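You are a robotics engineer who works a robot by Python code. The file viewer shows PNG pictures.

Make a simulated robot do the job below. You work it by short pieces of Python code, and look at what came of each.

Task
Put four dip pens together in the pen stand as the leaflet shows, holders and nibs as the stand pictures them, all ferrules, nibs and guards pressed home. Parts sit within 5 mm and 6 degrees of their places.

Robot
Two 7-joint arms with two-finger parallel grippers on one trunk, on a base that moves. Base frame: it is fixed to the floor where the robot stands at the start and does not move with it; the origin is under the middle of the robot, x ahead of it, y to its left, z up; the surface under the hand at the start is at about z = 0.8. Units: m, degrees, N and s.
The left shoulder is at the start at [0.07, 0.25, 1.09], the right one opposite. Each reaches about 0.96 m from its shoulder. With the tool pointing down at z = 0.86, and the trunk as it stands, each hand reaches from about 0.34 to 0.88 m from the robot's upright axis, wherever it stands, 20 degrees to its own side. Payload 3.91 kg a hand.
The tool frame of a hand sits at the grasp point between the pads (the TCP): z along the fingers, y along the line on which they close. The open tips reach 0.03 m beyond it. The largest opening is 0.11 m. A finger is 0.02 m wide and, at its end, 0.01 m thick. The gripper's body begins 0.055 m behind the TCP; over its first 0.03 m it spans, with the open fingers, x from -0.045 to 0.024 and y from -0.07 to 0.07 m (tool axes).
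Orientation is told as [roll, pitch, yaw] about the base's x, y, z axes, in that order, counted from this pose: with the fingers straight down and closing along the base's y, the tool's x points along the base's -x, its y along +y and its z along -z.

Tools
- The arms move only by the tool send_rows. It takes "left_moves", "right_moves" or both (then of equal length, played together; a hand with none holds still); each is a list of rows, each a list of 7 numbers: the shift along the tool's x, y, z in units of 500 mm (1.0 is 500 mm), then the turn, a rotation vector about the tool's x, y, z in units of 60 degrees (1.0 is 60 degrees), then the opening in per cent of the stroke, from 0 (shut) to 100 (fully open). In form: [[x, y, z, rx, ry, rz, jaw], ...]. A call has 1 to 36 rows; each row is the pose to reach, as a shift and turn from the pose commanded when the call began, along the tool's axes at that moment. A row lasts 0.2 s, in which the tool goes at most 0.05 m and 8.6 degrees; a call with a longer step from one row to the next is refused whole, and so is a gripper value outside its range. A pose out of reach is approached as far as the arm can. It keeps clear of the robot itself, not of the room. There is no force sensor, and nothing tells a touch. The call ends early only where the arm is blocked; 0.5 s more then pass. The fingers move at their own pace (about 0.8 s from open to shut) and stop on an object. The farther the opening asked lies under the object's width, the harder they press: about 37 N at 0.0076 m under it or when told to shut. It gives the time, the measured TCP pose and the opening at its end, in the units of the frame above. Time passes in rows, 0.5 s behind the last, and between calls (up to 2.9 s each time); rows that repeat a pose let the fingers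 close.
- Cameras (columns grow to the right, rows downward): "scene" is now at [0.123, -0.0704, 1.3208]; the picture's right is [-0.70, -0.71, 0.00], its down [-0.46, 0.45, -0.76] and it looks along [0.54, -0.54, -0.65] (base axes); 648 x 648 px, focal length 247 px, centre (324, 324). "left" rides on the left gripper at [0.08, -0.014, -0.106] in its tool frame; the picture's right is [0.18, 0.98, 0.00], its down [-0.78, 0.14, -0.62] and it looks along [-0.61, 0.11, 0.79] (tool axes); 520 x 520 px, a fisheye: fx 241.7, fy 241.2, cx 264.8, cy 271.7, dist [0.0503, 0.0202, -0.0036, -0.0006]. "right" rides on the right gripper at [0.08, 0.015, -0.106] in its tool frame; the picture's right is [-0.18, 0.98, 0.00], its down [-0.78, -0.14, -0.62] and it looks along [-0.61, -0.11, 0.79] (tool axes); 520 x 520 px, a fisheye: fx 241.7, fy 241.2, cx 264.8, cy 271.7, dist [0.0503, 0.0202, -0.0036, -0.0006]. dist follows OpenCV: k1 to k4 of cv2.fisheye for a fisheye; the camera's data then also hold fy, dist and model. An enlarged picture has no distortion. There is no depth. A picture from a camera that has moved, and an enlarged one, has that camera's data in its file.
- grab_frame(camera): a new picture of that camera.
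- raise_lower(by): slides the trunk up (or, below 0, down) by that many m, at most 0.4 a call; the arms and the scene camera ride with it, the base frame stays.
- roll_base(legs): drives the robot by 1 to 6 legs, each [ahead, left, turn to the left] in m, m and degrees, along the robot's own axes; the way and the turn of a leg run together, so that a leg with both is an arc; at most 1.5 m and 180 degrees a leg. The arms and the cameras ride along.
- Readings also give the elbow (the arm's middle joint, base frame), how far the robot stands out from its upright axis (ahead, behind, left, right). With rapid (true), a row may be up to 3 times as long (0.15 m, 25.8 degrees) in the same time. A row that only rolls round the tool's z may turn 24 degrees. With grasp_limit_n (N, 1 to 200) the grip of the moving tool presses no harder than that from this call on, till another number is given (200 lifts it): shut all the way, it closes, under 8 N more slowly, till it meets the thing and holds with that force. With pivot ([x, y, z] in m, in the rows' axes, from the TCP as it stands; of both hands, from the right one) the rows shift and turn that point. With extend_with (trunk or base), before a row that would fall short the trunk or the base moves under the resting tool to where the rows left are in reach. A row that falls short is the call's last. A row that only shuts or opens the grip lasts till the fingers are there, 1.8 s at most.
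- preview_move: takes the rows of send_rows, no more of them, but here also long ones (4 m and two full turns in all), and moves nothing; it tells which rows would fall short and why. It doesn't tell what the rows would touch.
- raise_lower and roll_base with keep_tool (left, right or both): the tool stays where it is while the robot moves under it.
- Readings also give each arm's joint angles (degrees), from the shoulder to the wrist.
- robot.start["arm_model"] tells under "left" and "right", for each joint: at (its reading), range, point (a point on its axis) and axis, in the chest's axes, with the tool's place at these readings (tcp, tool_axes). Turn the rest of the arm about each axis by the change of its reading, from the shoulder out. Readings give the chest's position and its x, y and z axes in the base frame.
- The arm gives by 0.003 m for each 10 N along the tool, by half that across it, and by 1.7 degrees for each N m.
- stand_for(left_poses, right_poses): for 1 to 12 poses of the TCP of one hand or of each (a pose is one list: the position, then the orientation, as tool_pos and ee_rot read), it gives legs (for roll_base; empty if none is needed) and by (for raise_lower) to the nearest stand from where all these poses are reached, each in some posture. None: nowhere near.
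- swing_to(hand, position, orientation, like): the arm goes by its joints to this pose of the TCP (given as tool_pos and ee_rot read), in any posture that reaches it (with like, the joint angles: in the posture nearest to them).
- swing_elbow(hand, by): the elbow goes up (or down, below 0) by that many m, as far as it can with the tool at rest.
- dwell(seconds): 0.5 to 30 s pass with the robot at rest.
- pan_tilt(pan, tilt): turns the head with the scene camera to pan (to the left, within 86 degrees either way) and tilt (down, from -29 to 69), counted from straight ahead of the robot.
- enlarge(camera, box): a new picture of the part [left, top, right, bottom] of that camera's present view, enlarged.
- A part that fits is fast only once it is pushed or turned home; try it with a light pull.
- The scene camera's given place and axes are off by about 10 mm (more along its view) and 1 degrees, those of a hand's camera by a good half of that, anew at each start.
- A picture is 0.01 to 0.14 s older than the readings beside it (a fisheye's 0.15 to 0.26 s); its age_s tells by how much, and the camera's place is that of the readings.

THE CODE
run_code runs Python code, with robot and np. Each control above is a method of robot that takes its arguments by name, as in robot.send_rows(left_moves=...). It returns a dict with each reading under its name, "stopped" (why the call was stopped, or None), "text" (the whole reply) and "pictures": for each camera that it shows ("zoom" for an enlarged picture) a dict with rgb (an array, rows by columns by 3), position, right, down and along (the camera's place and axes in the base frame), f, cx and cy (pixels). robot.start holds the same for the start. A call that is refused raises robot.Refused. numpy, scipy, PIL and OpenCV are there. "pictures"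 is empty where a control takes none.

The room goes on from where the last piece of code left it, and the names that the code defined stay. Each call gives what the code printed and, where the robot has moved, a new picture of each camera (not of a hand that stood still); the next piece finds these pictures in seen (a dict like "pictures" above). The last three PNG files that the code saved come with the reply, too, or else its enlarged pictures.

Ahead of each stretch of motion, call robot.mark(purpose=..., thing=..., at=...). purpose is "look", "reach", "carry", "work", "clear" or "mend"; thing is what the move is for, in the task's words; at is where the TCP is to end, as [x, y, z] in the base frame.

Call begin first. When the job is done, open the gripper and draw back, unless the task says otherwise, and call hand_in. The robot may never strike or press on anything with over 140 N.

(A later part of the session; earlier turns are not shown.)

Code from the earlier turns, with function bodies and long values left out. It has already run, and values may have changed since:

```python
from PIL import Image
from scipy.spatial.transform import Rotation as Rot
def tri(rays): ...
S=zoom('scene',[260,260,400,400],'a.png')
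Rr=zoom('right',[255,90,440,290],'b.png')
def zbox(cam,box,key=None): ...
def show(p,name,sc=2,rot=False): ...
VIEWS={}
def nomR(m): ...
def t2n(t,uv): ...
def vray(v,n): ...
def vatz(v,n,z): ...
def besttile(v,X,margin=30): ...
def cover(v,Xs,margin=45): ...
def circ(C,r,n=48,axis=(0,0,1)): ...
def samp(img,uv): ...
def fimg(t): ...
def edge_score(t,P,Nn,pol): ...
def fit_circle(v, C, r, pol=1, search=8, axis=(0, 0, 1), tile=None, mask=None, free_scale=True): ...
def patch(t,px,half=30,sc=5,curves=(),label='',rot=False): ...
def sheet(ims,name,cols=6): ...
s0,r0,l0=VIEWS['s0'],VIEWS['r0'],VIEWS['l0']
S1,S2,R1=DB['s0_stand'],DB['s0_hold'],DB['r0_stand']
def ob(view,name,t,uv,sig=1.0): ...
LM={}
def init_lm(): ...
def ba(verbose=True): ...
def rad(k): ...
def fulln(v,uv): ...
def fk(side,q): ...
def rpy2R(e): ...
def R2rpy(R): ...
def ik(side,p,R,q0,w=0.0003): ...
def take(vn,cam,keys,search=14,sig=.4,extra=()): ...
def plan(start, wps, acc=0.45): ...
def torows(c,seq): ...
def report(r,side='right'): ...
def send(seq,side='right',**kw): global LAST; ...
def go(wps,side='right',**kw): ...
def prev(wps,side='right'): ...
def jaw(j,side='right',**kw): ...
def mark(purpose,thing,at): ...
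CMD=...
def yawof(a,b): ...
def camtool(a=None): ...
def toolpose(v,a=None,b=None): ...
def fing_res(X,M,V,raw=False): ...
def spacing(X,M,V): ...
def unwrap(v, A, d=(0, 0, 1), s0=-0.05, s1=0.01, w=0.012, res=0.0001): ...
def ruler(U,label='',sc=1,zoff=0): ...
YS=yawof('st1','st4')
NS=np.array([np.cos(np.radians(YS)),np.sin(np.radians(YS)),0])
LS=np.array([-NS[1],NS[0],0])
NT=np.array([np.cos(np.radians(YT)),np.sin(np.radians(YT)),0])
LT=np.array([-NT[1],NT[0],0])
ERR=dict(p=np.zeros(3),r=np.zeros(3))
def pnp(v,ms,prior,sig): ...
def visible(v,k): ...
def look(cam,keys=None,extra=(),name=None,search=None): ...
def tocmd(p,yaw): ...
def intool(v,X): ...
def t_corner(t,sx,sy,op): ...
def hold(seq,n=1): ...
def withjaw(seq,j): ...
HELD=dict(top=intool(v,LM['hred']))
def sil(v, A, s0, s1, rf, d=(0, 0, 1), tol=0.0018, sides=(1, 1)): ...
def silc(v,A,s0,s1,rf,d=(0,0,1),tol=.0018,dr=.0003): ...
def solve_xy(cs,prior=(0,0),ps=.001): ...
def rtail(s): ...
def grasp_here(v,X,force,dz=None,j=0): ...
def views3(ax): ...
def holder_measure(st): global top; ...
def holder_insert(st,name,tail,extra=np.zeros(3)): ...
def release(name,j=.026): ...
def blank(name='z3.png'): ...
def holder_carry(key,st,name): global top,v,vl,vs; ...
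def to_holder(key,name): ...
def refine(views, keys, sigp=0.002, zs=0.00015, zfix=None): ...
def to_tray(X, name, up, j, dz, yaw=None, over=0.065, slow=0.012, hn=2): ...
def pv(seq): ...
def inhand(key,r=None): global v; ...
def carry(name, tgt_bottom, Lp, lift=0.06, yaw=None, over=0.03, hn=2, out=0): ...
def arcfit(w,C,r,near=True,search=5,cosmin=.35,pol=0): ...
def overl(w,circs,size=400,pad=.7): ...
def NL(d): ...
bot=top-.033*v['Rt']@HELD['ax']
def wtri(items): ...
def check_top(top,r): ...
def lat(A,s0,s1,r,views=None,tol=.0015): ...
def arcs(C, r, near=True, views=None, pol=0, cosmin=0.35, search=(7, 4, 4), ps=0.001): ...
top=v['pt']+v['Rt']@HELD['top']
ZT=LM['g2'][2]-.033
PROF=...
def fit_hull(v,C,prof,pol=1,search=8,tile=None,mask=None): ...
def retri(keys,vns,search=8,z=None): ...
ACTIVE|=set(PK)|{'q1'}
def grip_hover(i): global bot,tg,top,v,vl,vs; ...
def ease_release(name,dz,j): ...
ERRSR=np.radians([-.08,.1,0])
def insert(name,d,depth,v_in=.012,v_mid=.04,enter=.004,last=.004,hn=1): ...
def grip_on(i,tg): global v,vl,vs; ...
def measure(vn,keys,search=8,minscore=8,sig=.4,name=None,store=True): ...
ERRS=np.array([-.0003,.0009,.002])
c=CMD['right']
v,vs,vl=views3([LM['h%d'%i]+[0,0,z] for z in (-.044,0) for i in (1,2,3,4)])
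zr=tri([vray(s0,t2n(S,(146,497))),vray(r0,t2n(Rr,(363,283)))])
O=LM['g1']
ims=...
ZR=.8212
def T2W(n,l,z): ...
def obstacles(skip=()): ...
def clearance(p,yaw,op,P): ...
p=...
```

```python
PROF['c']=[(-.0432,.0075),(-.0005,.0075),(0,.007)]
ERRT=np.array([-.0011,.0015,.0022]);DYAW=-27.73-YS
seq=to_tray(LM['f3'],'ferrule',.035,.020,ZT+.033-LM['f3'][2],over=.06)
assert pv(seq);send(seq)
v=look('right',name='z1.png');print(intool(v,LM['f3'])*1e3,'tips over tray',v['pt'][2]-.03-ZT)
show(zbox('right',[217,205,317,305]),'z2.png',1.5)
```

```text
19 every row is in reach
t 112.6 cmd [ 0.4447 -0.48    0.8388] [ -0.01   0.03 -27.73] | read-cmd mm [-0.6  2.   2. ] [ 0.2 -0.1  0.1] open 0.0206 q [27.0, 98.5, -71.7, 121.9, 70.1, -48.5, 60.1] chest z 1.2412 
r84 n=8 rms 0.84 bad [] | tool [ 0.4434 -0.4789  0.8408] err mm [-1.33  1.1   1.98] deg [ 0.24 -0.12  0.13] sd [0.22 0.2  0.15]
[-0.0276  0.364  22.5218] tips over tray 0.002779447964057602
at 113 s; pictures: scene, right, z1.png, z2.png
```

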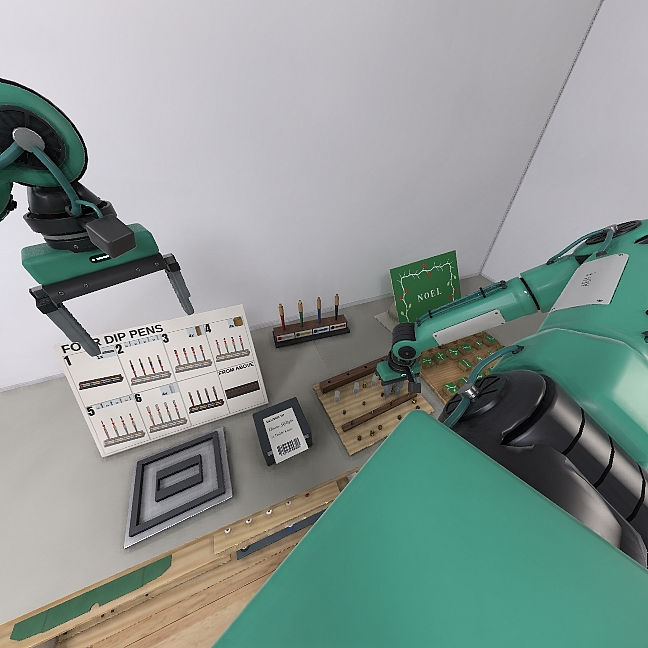

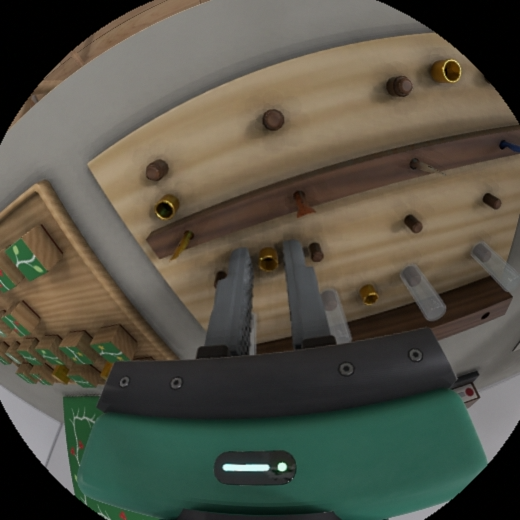

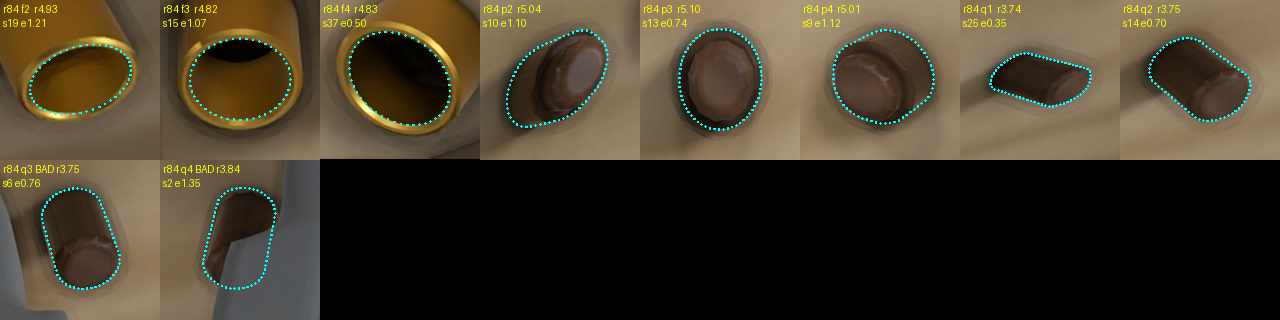

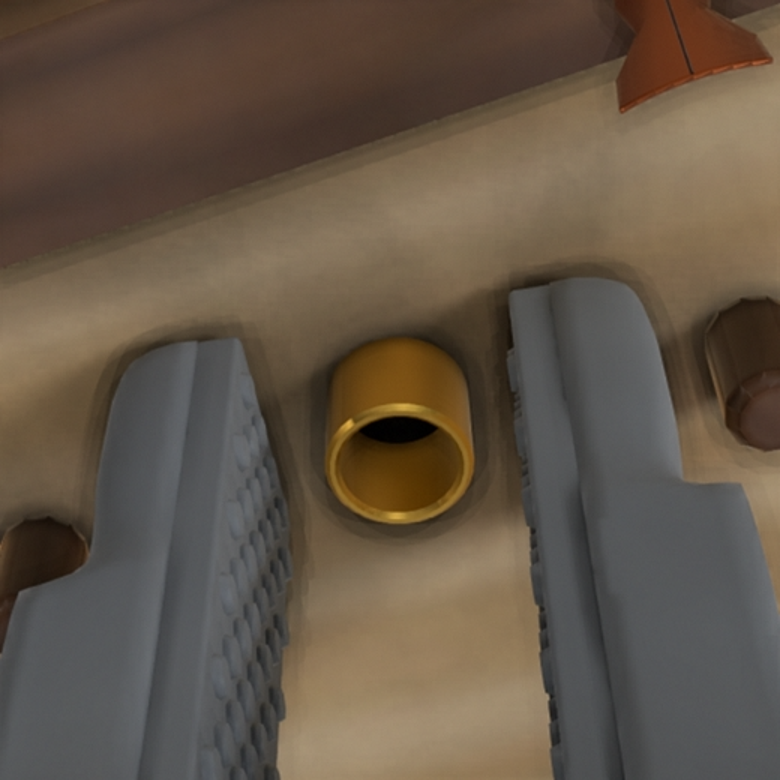

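```python
mark('reach','ferrule',v['pt'])
jaw(0,grasp_limit_n=25)
v=inhand('f3')
X=HELD['X']
sheet([overl(v,[(X,.00485),(X,.0058),(X-[0,0,.0102],.0058)],600,.8),Image.fromarray(HELD['im0']['rgb']).resize((600,600))],'z1.png')
```

```text
t 113.4 cmd [ 0.4447 -0.48    0.8388] [ -0.01   0.03 -27.73] | read-cmd mm [0.7 1.9 1.2] [ 0.3 -0.   0.1] open 0.0104 q [27.0, 98.5, -71.6, 121.7, 70.5, -48.6, 59.8] chest z 1.2412 
r85 n=7 rms 0.76 bad [] | tool [ 0.4434 -0.4791  0.8408] err mm [-1.34  0.95  1.94] deg [ 0.28 -0.11  0.13] sd [0.2  0.21 0.14]
moved mm [ 0.34 -0.67  0.  ] in hand [-0.59  0.05 22.48] r 4.82 res 0.97
at 113 s; pictures: scene, right, z1.png
```

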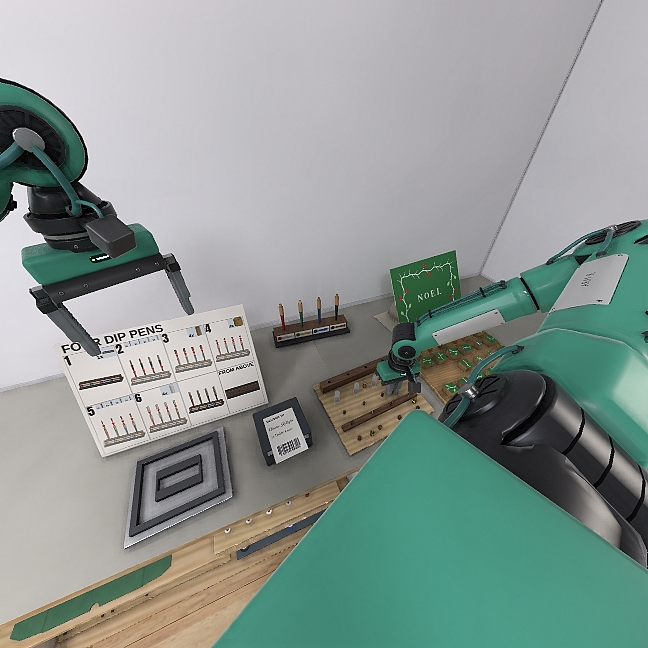

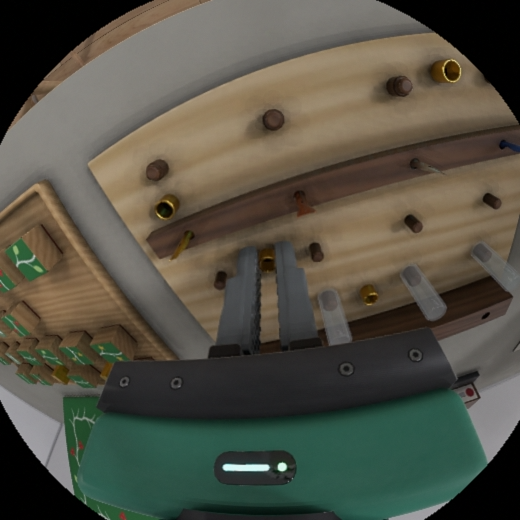

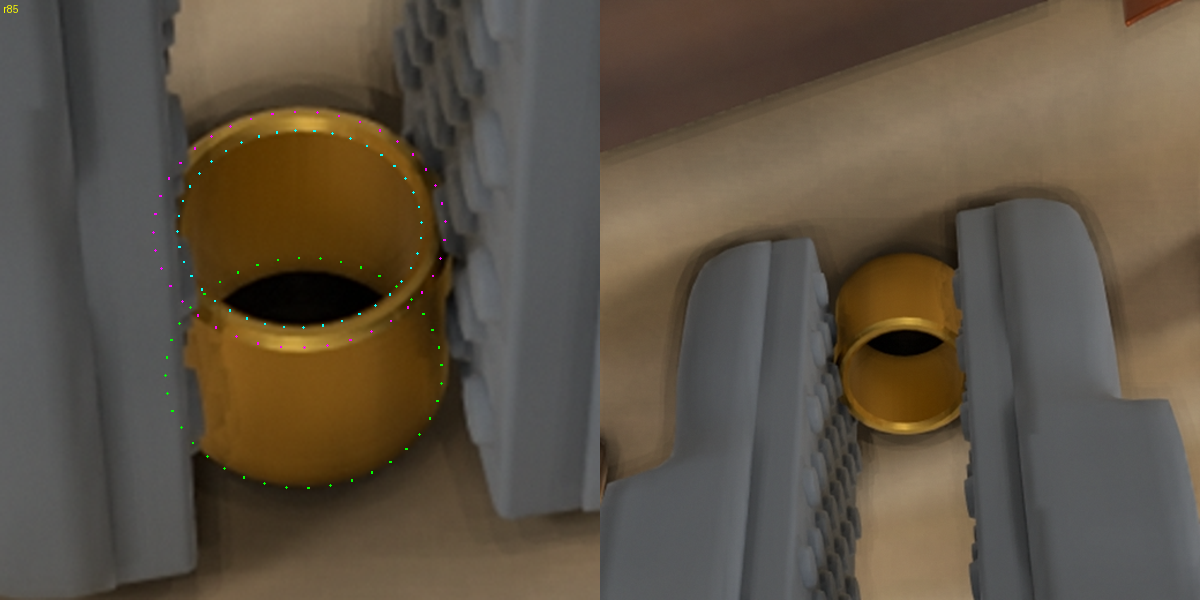

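```python
exec(r'''
def carry(name,tgt_bottom,Lp,lift=.06,yaw=None,over=.03,hn=2,out=0):
    # tgt_bottom: where the part's lower end is to hover; Lp: the part's length
    p0=CMD['right']['p'].copy();Rt=rpy2R([0,0,YS if yaw is None else yaw]);R=Rot.from_rotvec(-ERRSR).as_matrix()@Rt
    tgt=np.array(tgt_bottom)-Rt@(HELD['top']-Lp*HELD['ax']);p=tgt-ERRS
    mark('carry',name,tgt)
    wps=[dict(p=p0+[0,0,.016],v=.05),dict(p=p0+[0,0,lift]+out*NS,v=.15,b=.015),dict(p=p+[0,0,over]-.09*NS,R=R,v=.24,b=.07),dict(p=p+[0,0,over],v=.15,b=.018),dict(p=p+[0,0,.008],v=.05),dict(p=p,v=.012)]
    seq=hold(plan(CMD['right'],wps),hn);assert pv(seq);send(seq)
    ERR['p']=ERRS.copy();ERR['r']=ERRSR.copy()
def fer_hover(i,first=True):
    global v,vs,vl,top,bot,tg
    k='h%d'%i;ACTIVE.discard(k);ax=[LM[k]+[0,0,z] for z in (-.03,0,.02)]
    v,vs,vl=views3(ax)
    top=v['pt']+v['Rt']@HELD['top'];bot=top-.010*v['Rt']@HELD['ax'];print('predicted',NL(bot-LM[k]))
    x,im1=arcs(bot+[0,0,.0002],.006,views=(v,vs),cosmin=.5);bot=bot+x
    if first:HELD['top']=intool(v,top+x)
    tg=LM[k].copy();z=lat(tg,-.008,-.004,.0045,views=(vs,vl))
    y,im2=arcs(LM[k]-[0,0,.011],.0045,search=(7,4,4),cosmin=.3)
    print('bottom-target',NL(bot-tg));sheet(im1+im2,'z2.png',5)
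    sheet([ruler(unwrap(w,tg,s0=-.025,s1=.025,w=.012,res=.00007),w['name']) for w in (v,vs,vl)],'z1.png')
''')
ERRS=np.array([-.0004,.00085,.0023]);ERRSR=np.radians([.15,-.05,.1])
carry('ferrule',LM['h1']+[0,0,.004],.010)
fer_hover(1)
```

```text
24 every row is in reach
t 118.3 cmd [ 0.8679 -0.4014  0.996 ] [ -0.16  -0.03 -27.73] | read-cmd mm [0.4 1.9 2.2] [-0.2  0.1  0. ] open 0.0104 q [68.6, 42.0, -55.3, 62.4, 66.3, -99.6, 41.2] chest z 1.2395 
r86 n=7 rms 1.01 bad [] | tool [ 0.8673 -0.3998  0.9982] err mm [-0.57  1.56  2.23] deg [-0.1   0.12  0.07] sd [0.17 0.21 0.13]
s87 n=17 rms 0.60 bad []
l88 n=12 rms 0.90 bad []
predicted [-0.5   0.38  3.93]
   arc r6.0 shift NLz [ 1.07 -0.17 -1.44] chi 3.6
    s87 c 0.06 dr -0.00 sc 89    l88 c 0.06 dr 0.08 sc 40 -> NL [-0.02 -0.06]
   arc r4.5 shift NLz [ 0.42 -0.19 -2.51] chi 6.1
bottom-target [0.57 0.2  2.49]
at 118 s; pictures: scene, right, z2.png, z1.png
```

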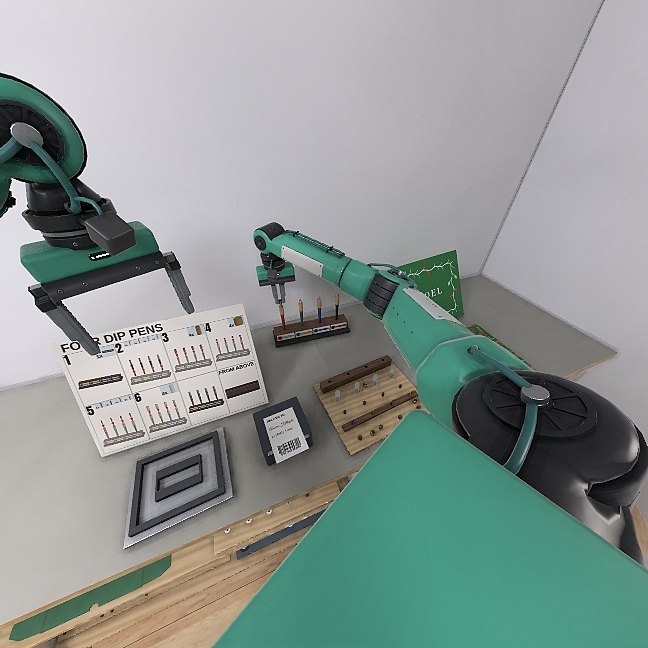

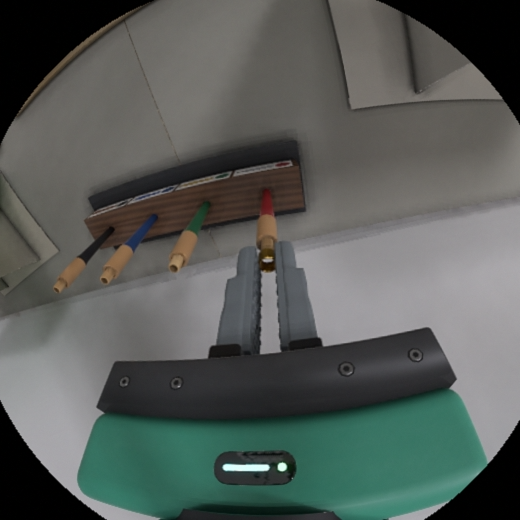

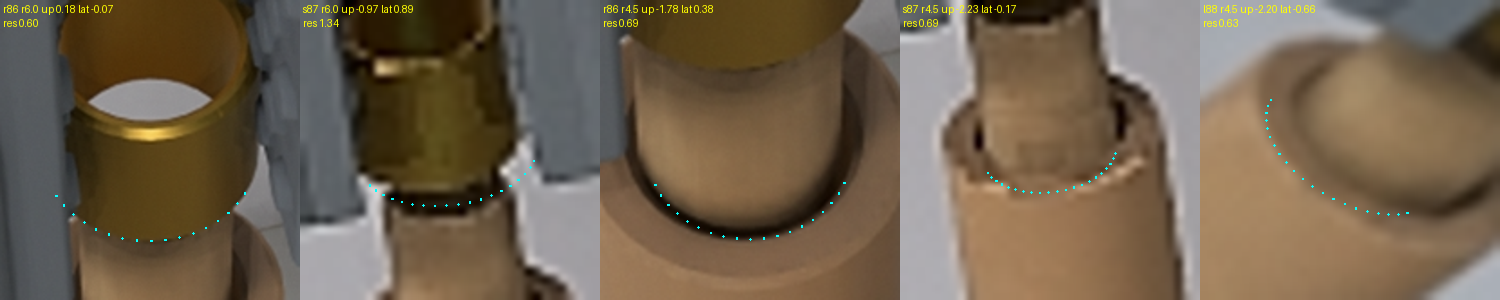

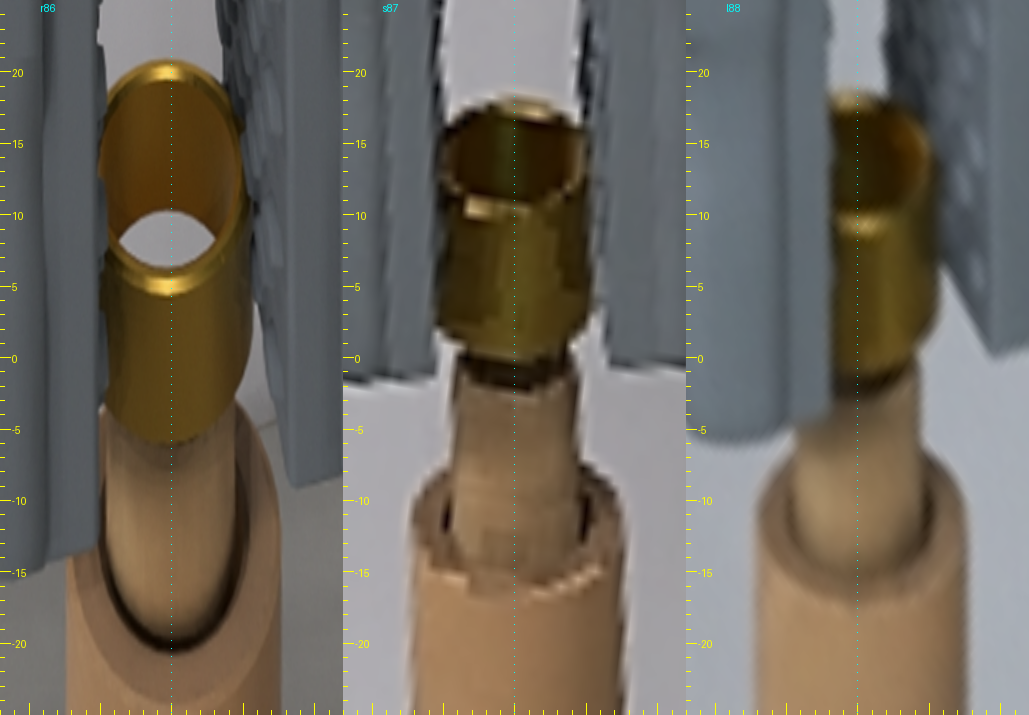

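```python
exec(r'''
def fer_meas(i,first=True,ims=True):
    global top,bot,tg
    k='h%d'%i
    top=v['pt']+v['Rt']@HELD['top'];bot=top-.010*v['Rt']@HELD['ax'];print('predicted',NL(bot-LM[k]))
    x,im1=arcs(top-[0,0,.0002],.006,near=False,views=(v,vs),cosmin=.7,search=(5,2),ps=.0004);bot=bot+x
    if first:HELD['top']=intool(v,top+x)
    tg=LM[k].copy();z=lat(tg,-.008,-.004,.0045,views=(vs,vl));z=lat(tg,-.013,-.009,.0045,views=(v,),tol=.0008)
    print('bottom-target',NL(bot-tg))
    if ims:
        sheet([ruler(unwrap(w,tg,s0=-.025,s1=.025,w=.012,res=.00007),w['name']) for w in (v,vs,vl)]+[im.resize((343,343)) for im in im1],'z1.png',5)
def fer_hover(i,first=True):
    global v,vs,vl
    k='h%d'%i;ACTIVE.discard(k);v,vs,vl=views3([LM[k]+[0,0,z] for z in (-.03,0,.02)]);fer_meas(i,first)
''')
HELD['top']=intool(HELD['v0'],HELD['X'])
fer_meas(1,False)
LAST=robot.dwell(seconds=0.5);report(LAST);fer_hover(1,False)
```

```text
predicted [-0.5   0.38  3.93]
   arc r6.0 shift NLz [ 0.08 -0.08  0.1 ] chi 0.5
    s87 c 0.06 dr -0.00 sc 89    l88 c 0.06 dr 0.08 sc 40 -> NL [-0.02 -0.06]
    r86 c -0.10 dr -0.00 sc 37 -> NL [0.02 0.09]
bottom-target [-0.42  0.3   4.04]
t 118.8 cmd [ 0.8679 -0.4014  0.996 ] [ -0.16  -0.03 -27.73] | read-cmd mm [0.4 1.9 2.2] [-0.2  0.1  0. ] open 0.0104 q [68.6, 42.0, -55.3, 62.4, 66.3, -99.6, 41.2] chest z 1.2395 
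r89 n=7 rms 1.13 bad [] | tool [ 0.8673 -0.3998  0.9982] err mm [-0.6   1.62  2.23] deg [-0.1   0.11  0.09] sd [0.18 0.21 0.14]
s90 n=17 rms 0.59 bad []
l91 n=12 rms 0.82 bad []
predicted [-0.55  0.42  3.93]
   arc r6.0 shift NLz [ 0.1  -0.09  0.14] chi 0.9
    s90 c 0.09 dr 0.01 sc 92    l91 c 0.09 dr 0.07 sc 36 -> NL [-0.01 -0.09]
    r89 c -0.13 dr 0.00 sc 37 -> NL [0.02 0.12]
bottom-target [-0.45  0.33  4.07]
at 119 s; pictures: scene, z1.png
```

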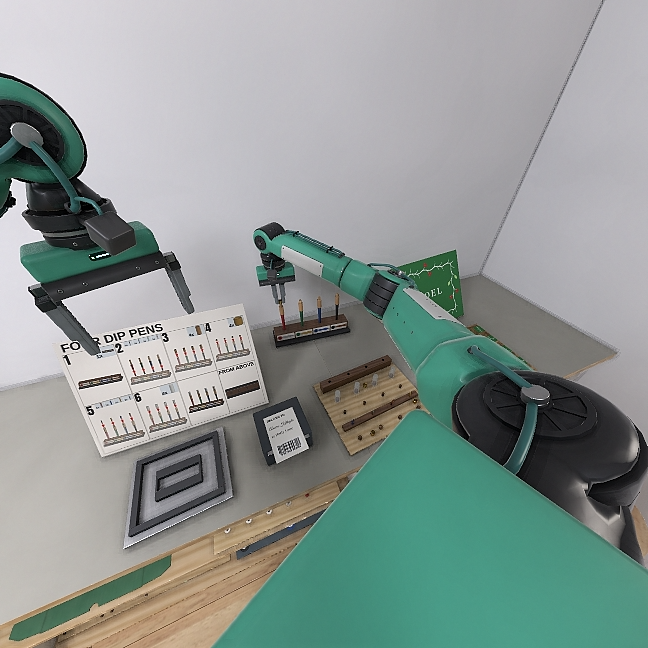

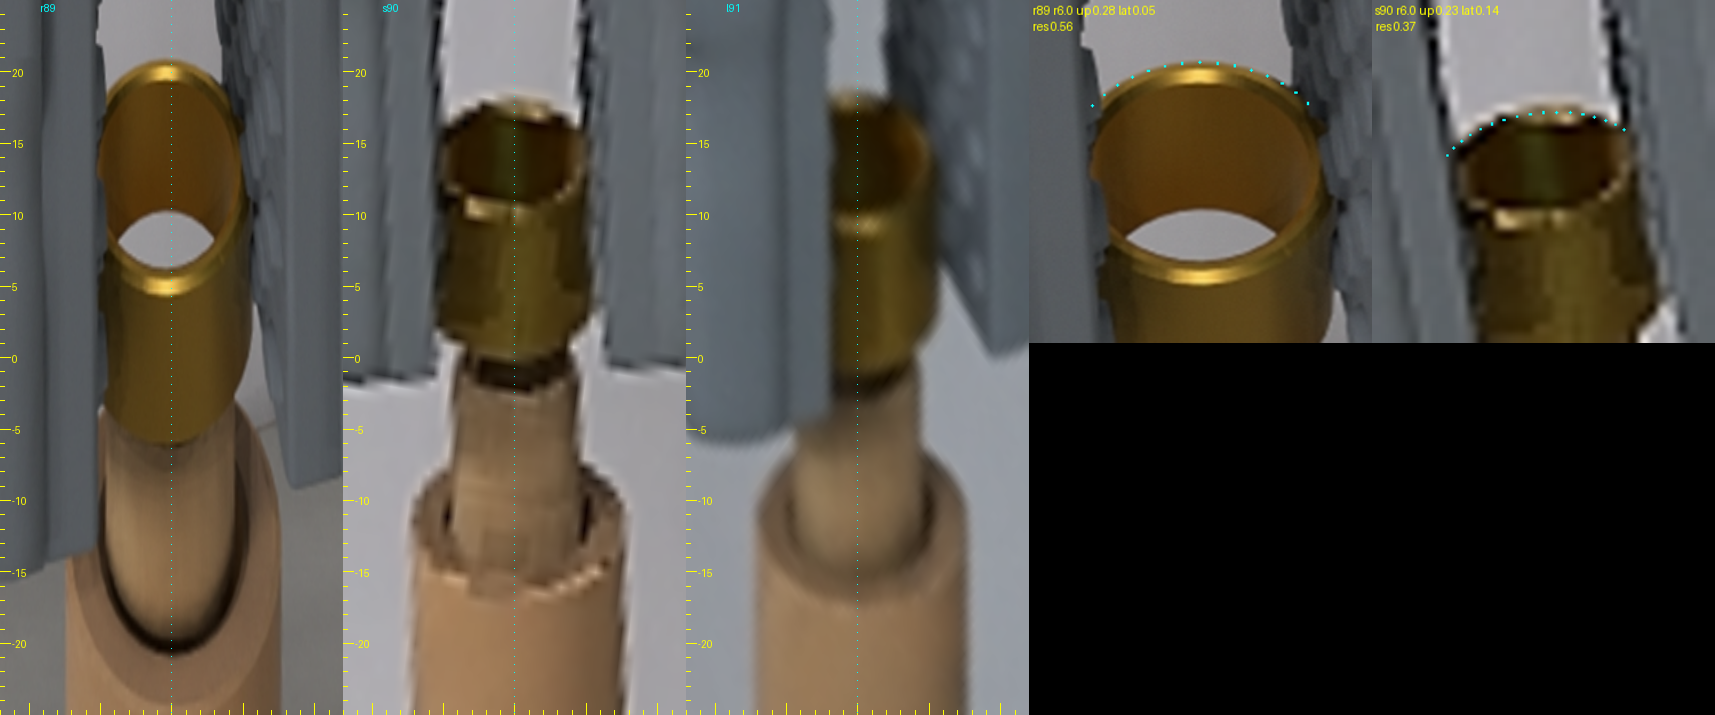

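```python
exec(r'''
def nudge(name,d,vv=.008,hn=1,purpose='carry'):
    p=CMD['right']['p']+d;mark(purpose,name,p+ERR['p']);send(hold(plan(CMD['right'],[dict(p=p,v=vv)]),hn))
''')
d=tg-bot;d[:2]*=.8;d[2]+=.0012
nudge('ferrule',d);fer_hover(1,False)
```

```text
t 119.5 cmd [ 0.8681 -0.4018  0.9931] [ -0.16  -0.03 -27.73] | read-cmd mm [2.3 2.4 3.1] [-0.2  0.1  0. ] open 0.0104 q [68.6, 41.9, -55.4, 61.9, 66.2, -99.3, 40.9] chest z 1.2395 
r92 n=7 rms 0.91 bad [] | tool [ 0.8681 -0.4004  0.9964] err mm [0.07 1.33 3.3 ] deg [-0.1   0.1   0.07] sd [0.16 0.19 0.12]
s93 n=17 rms 0.55 bad []
l94 n=12 rms 0.79 bad []
predicted [0.54 0.21 2.13]
   arc r6.0 shift NLz [ 0.42 -0.19 -0.39] chi 2.5
    s93 c 0.10 dr 0.02 sc 97    l94 c 0.09 dr 0.09 sc 25 -> NL [-0.01 -0.09]
    r92 c -0.14 dr -0.01 sc 34 -> NL [0.02 0.13]
bottom-target [0.96 0.02 1.74]
at 120 s; pictures: scene, z1.png
```

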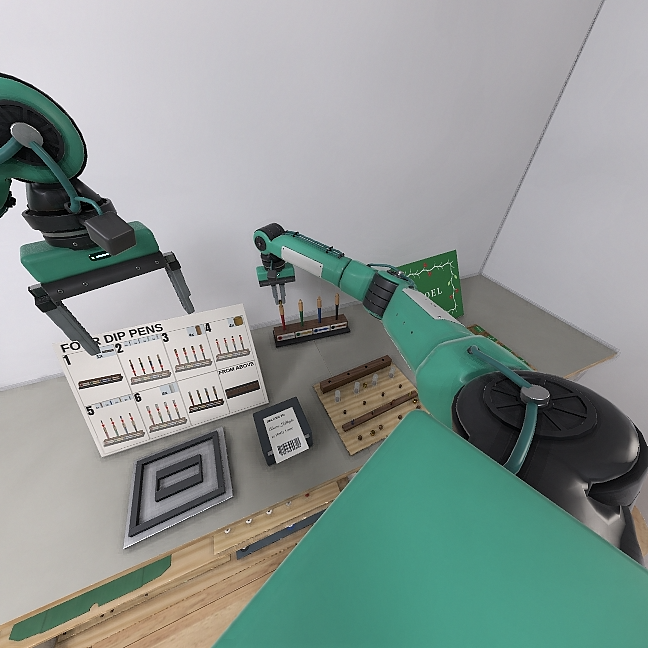

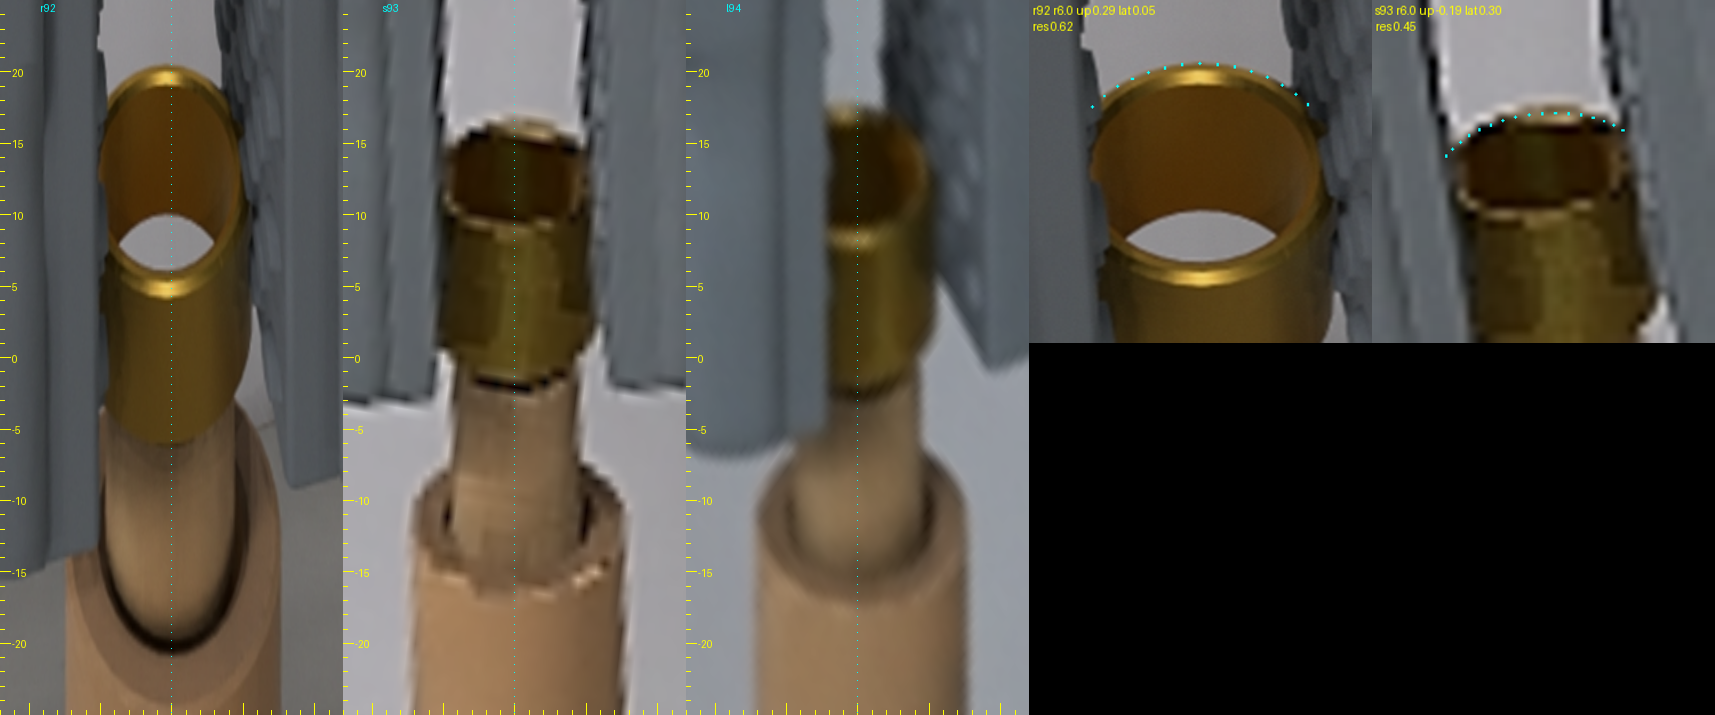

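```python
exec(r'''
def state(i,s0=-.03,s1=.02,res=.00007):
    global v,vs,vl
    k='h%d'%i;v,vs,vl=views3([LM[k]+[0,0,z] for z in (s0,0,s1)])
    print('held top (if not slipped)',NL(v['pt']+v['Rt']@HELD['top']-LM[k]))
    im1=zbox('right',[227,215,307,295]);h=int((s1-s0)/res)
    sheet([ruler(unwrap(w,LM[k],s0=s0,s1=s1,w=.012,res=res),w['name']) for w in (v,vs,vl)]+[Image.fromarray(np.vstack([HELD['im0']['rgb'][60:460,90:430],im1['rgb'][60:460,90:430]]))],'z1.png',4)
''')
insert('ferrule',-.00045*NS-[0,0,.0011],.012,v_in=.008,v_mid=.012,hn=2)
state(1)
```

```text
t 121.6 cmd [ 0.8677 -0.4016  0.98  ] [ -0.16  -0.03 -27.73] | read-cmd mm [0.4 1.9 3.5] [-0.1  0.1  0.1] open 0.0104 q [67.4, 41.8, -55.4, 62.0, 65.9, -98.2, 40.9] chest z 1.2395 
r95 n=7 rms 0.74 bad [] | tool [ 0.8675 -0.3995  0.9831] err mm [-0.18  2.03  3.11] deg [-0.09  0.1   0.09] sd [0.14 0.15 0.1 ]
s96 n=17 rms 0.50 bad []
l97 n=11 rms 0.83 bad []
held top (if not slipped) [-0.46  0.82 -1.16]
at 122 s; pictures: scene, right, z1.png
```

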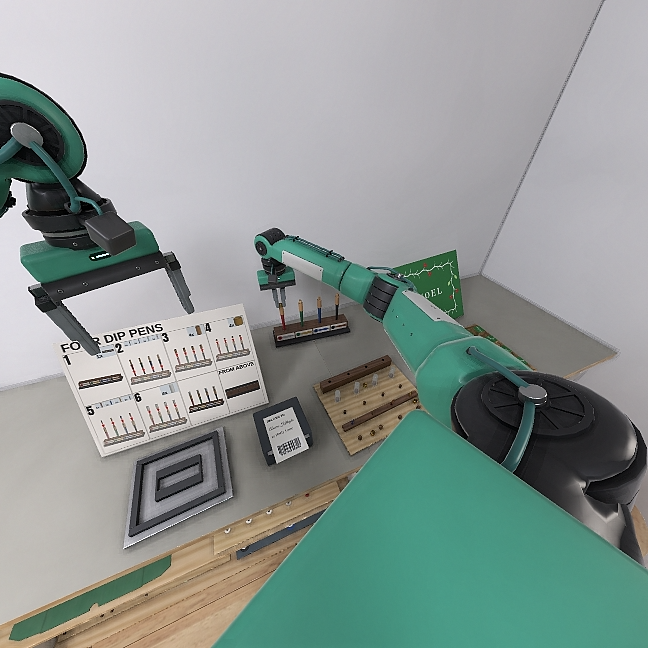

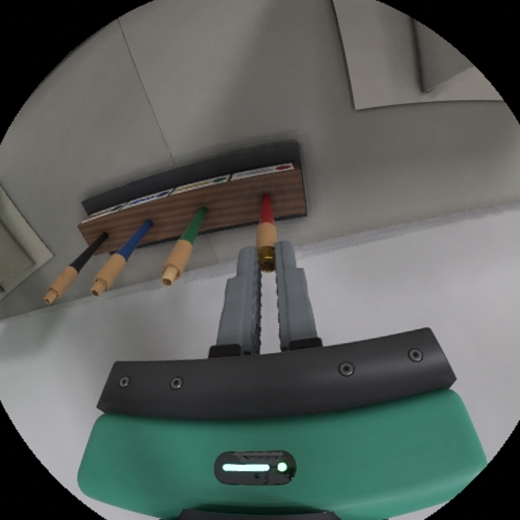

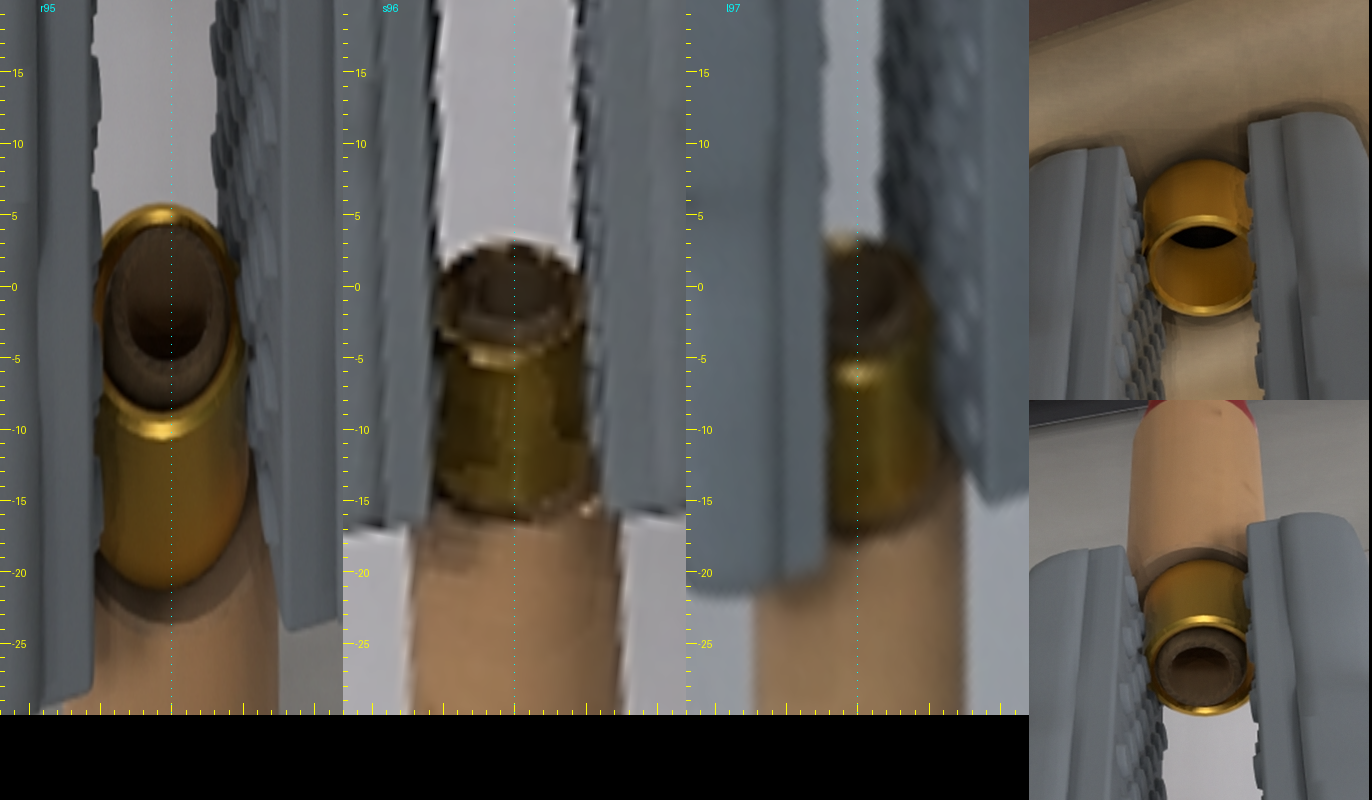

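```python
Z0=CMD['right']['p'].copy()
nudge('ferrule',np.array([0,0,-.005])-.0004*LS,vv=.01,hn=1,purpose='work')
state(1)
```

```text
t 122.5 cmd [ 0.8675 -0.4019  0.975 ] [ -0.16  -0.03 -27.73] | read-cmd mm [0.4 1.6 6.4] [ 0.2 -0.2  0. ] open 0.0104 q [67.3, 41.8, -55.3, 61.8, 65.8, -98.0, 40.7] chest z 1.2394 
r98 n=7 rms 0.61 bad [] | tool [ 0.8672 -0.3999  0.9831] err mm [-0.24  2.05  8.1 ] deg [-0.07 -0.06  0.04] sd [0.14 0.15 0.1 ]
s99 n=18 rms 0.54 bad []
l100 n=11 rms 0.77 bad []
held top (if not slipped) [-0.47  0.44 -1.17]
at 123 s; pictures: scene, z1.png
```

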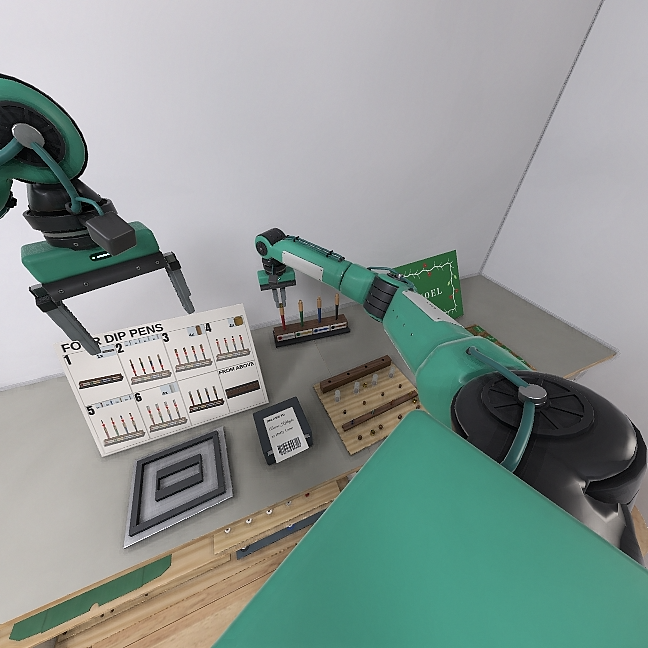

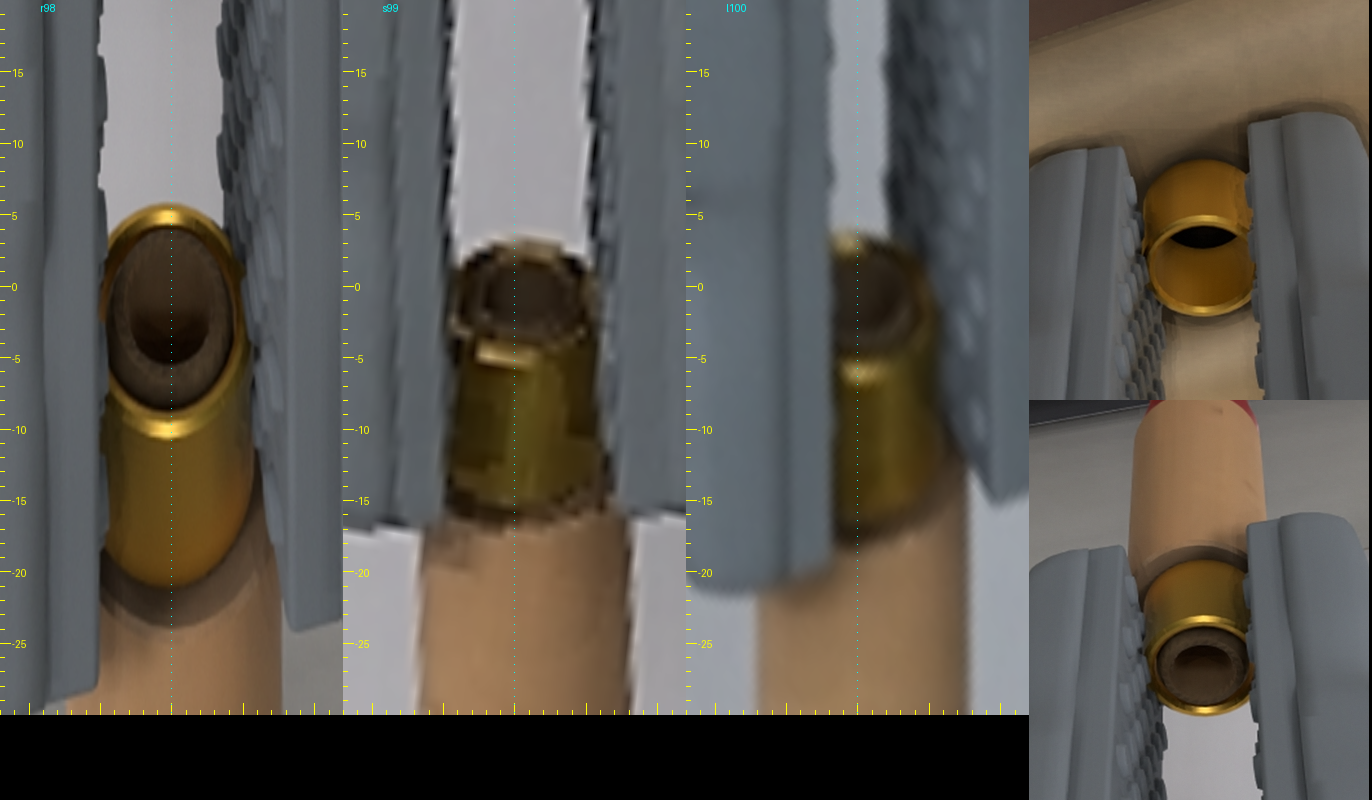

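```python
nudge('ferrule',np.array([0,0,.0095]),vv=.02,hn=1,purpose='work')
state(1,s0=-.06,s1=.02,res=.0001)
```

```text
t 123.5 cmd [ 0.8675 -0.4019  0.9845] [ -0.16  -0.03 -27.73] | read-cmd mm [1.6 1.1 0.8] [-0.   0.1  0.2] open 0.0104 q [67.6, 41.9, -55.1, 62.0, 65.8, -98.6, 40.8] chest z 1.2385 
r101 n=7 rms 0.60 bad [] | tool [ 0.8677 -0.4008  0.9856] err mm [0.21 1.08 1.11] deg [-0.04  0.12  0.06] sd [0.14 0.14 0.1 ]
s102 n=18 rms 0.55 bad []
l103 n=11 rms 0.68 bad []
held top (if not slipped) [ 0.31 -0.23  1.34]
at 124 s; pictures: scene, right, z1.png
```

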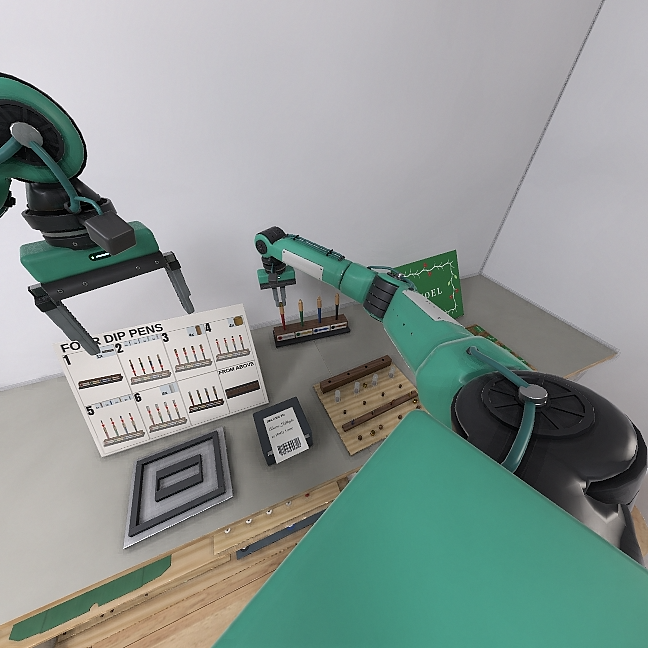

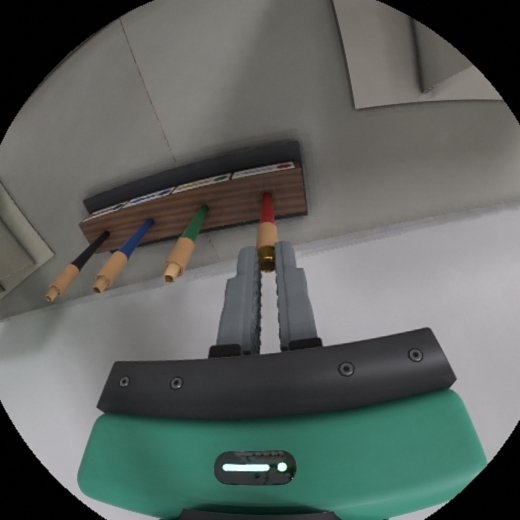

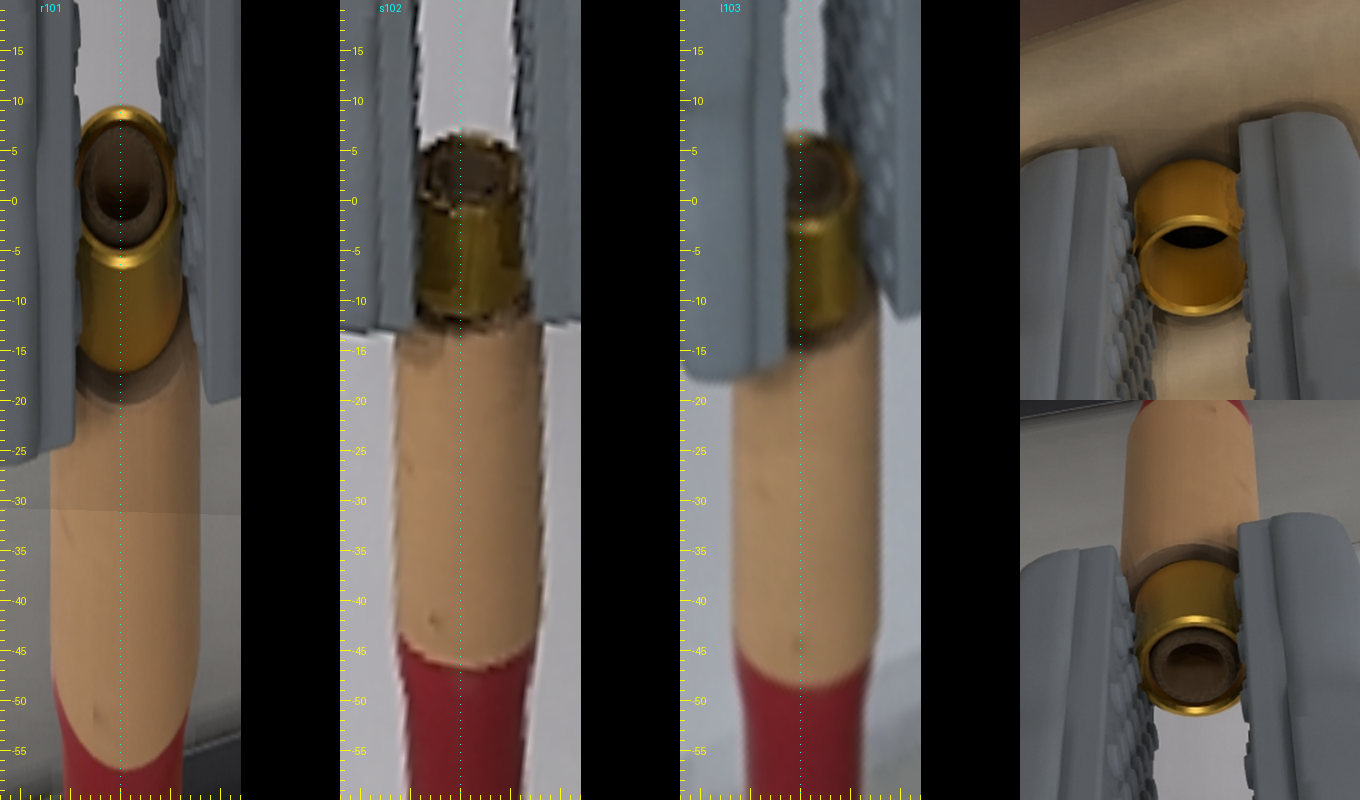

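```python
exec(r'''
def to_tray(X,name,up,j,dz,yaw=None,over=.065,slow=.012,hn=2,out=0,vend=.03):
    c=CMD['right']['p'].copy();tgt=np.array(X)+[0,0,dz]
    mark('reach',name,tgt)
    p=tgt-ERRT;R=Rot.from_rotvec(-ERRSR).as_matrix()@rpy2R([0,0,YS if yaw is None else yaw])
    wps=[dict(p=c+[0,0,up],v=.12),dict(p=c+[0,0,up+.03],v=.2,b=.025),dict(p=p+[0,0,over+.03]+out*NS,R=R,v=.24,b=.045 if over>.03 else .03,j=j),dict(p=p+[0,0,slow],v=.12),dict(p=p,v=vend)]
    return hold(plan(CMD['right'],wps),hn)
''')
ease_release('ferrule',.004,.020)
ACTIVE.add('h1')
ERRSR=np.radians([-.05,.05,.08])
seq=to_tray(np.r_[LM['f2'][:2],.860],'ferrule',.025,.019,.03,yaw=40,over=.015,hn=1)
assert pv(seq);send(seq)
ACTIVE|={'c1','c2','c3','c4'}
v=look('right',name='z1.png');print(intool(v,LM['f2'])*1e3)
```

```text
t 124.6 cmd [ 0.8675 -0.4019  0.9805] [ -0.16  -0.03 -27.73] | read-cmd mm [0.8 1.8 1.4] [-0.   0.1  0.2] open 0.0203 q [67.3, 41.9, -55.1, 61.9, 65.8, -98.2, 40.7] chest z 1.2385 
17 every row is in reach
t 128.3 cmd [ 0.5163 -0.4406  0.8878] [ 0.01 -0.07 39.92] | read-cmd mm [-0.9  1.9  2.8] [-0. -0. -0.] open 0.0196 q [32.0, 91.4, -60.3, 122.2, 74.9, -65.5, -5.3] chest z 1.2388 
r104 n=11 rms 1.63 bad [('f1', 3.8)] | tool [ 0.5144 -0.4387  0.89  ] err mm [-1.83  1.96  2.24] deg [ 0.08  0.03 -0.19] sd [0.12 0.18 0.14]
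[-0.1421 -0.9322 71.6987]
at 128 s; pictures: scene, right, z1.png
```

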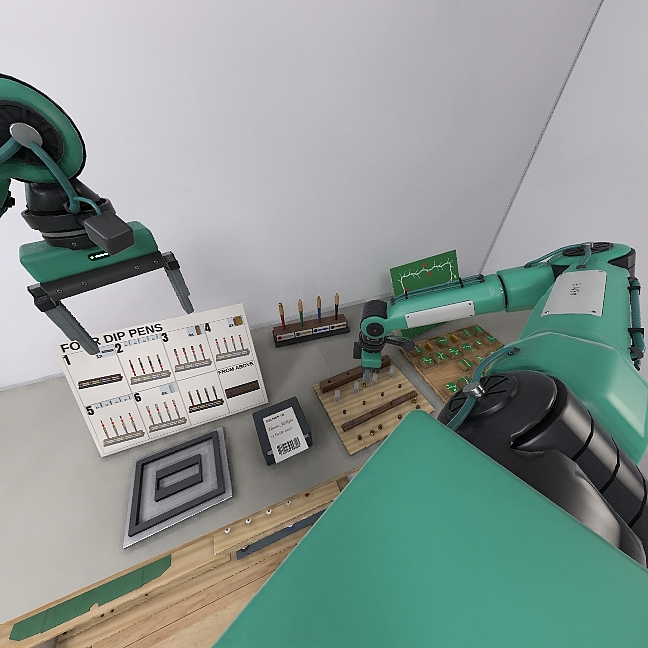

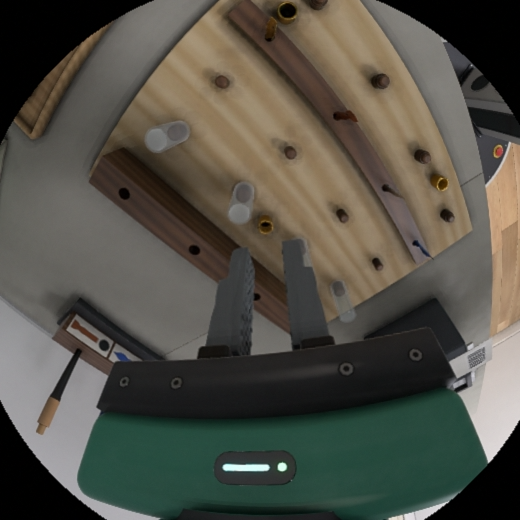

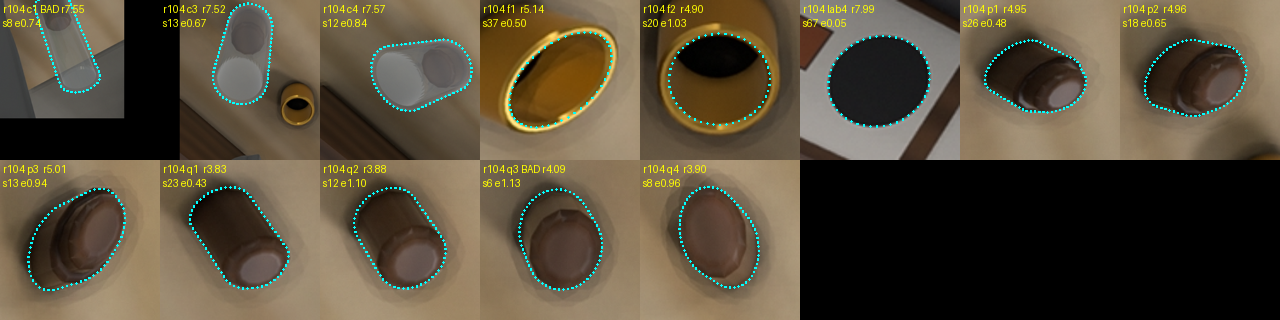

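```python
exec(r'''
def descend(X,name,z,frac=.8):
    global v
    d=np.r_[(np.array(X)[:2]-v['pt'][:2])*frac,z-v['pt'][2]];c=CMD['right']['p'];p=c+d
    mark('reach',name,np.r_[X[:2],z])
    send(hold(plan(CMD['right'],[dict(p=np.r_[p[:2],max(c[2]-.008,p[2]+.009)],v=.05),dict(p=p+[0,0,.008],v=.06),dict(p=p,v=.02)]),1))
    v=look('right');print(intool(v,X)*1e3,'tips over tray',round((v['pt'][2]-.03-ZT)*1e3,1))
    show(zbox('right',[207,195,327,315]),'z2.png',1.2)
''')
descend(LM['f2'],'ferrule',ZT+.033)
```

```text
t 130.0 cmd [ 0.5169 -0.441   0.8388] [ 0.01 -0.07 39.92] | read-cmd mm [1.  1.7 0.3] [-0. -0. -0.] open 0.0196 q [28.9, 87.3, -62.6, 118.2, 70.1, -61.8, -4.6] chest z 1.2387 
r105 n=7 rms 1.92 bad [('f1', 4.4)] | tool [ 0.5154 -0.4394  0.8426] err mm [-1.45  1.64  3.8 ] deg [ 0.1  -0.31 -0.15] sd [0.37 0.2  0.21]
[ 0.1877  0.3781 24.256 ] tips over tray 4.6
at 130 s; pictures: scene, right, z2.png
```

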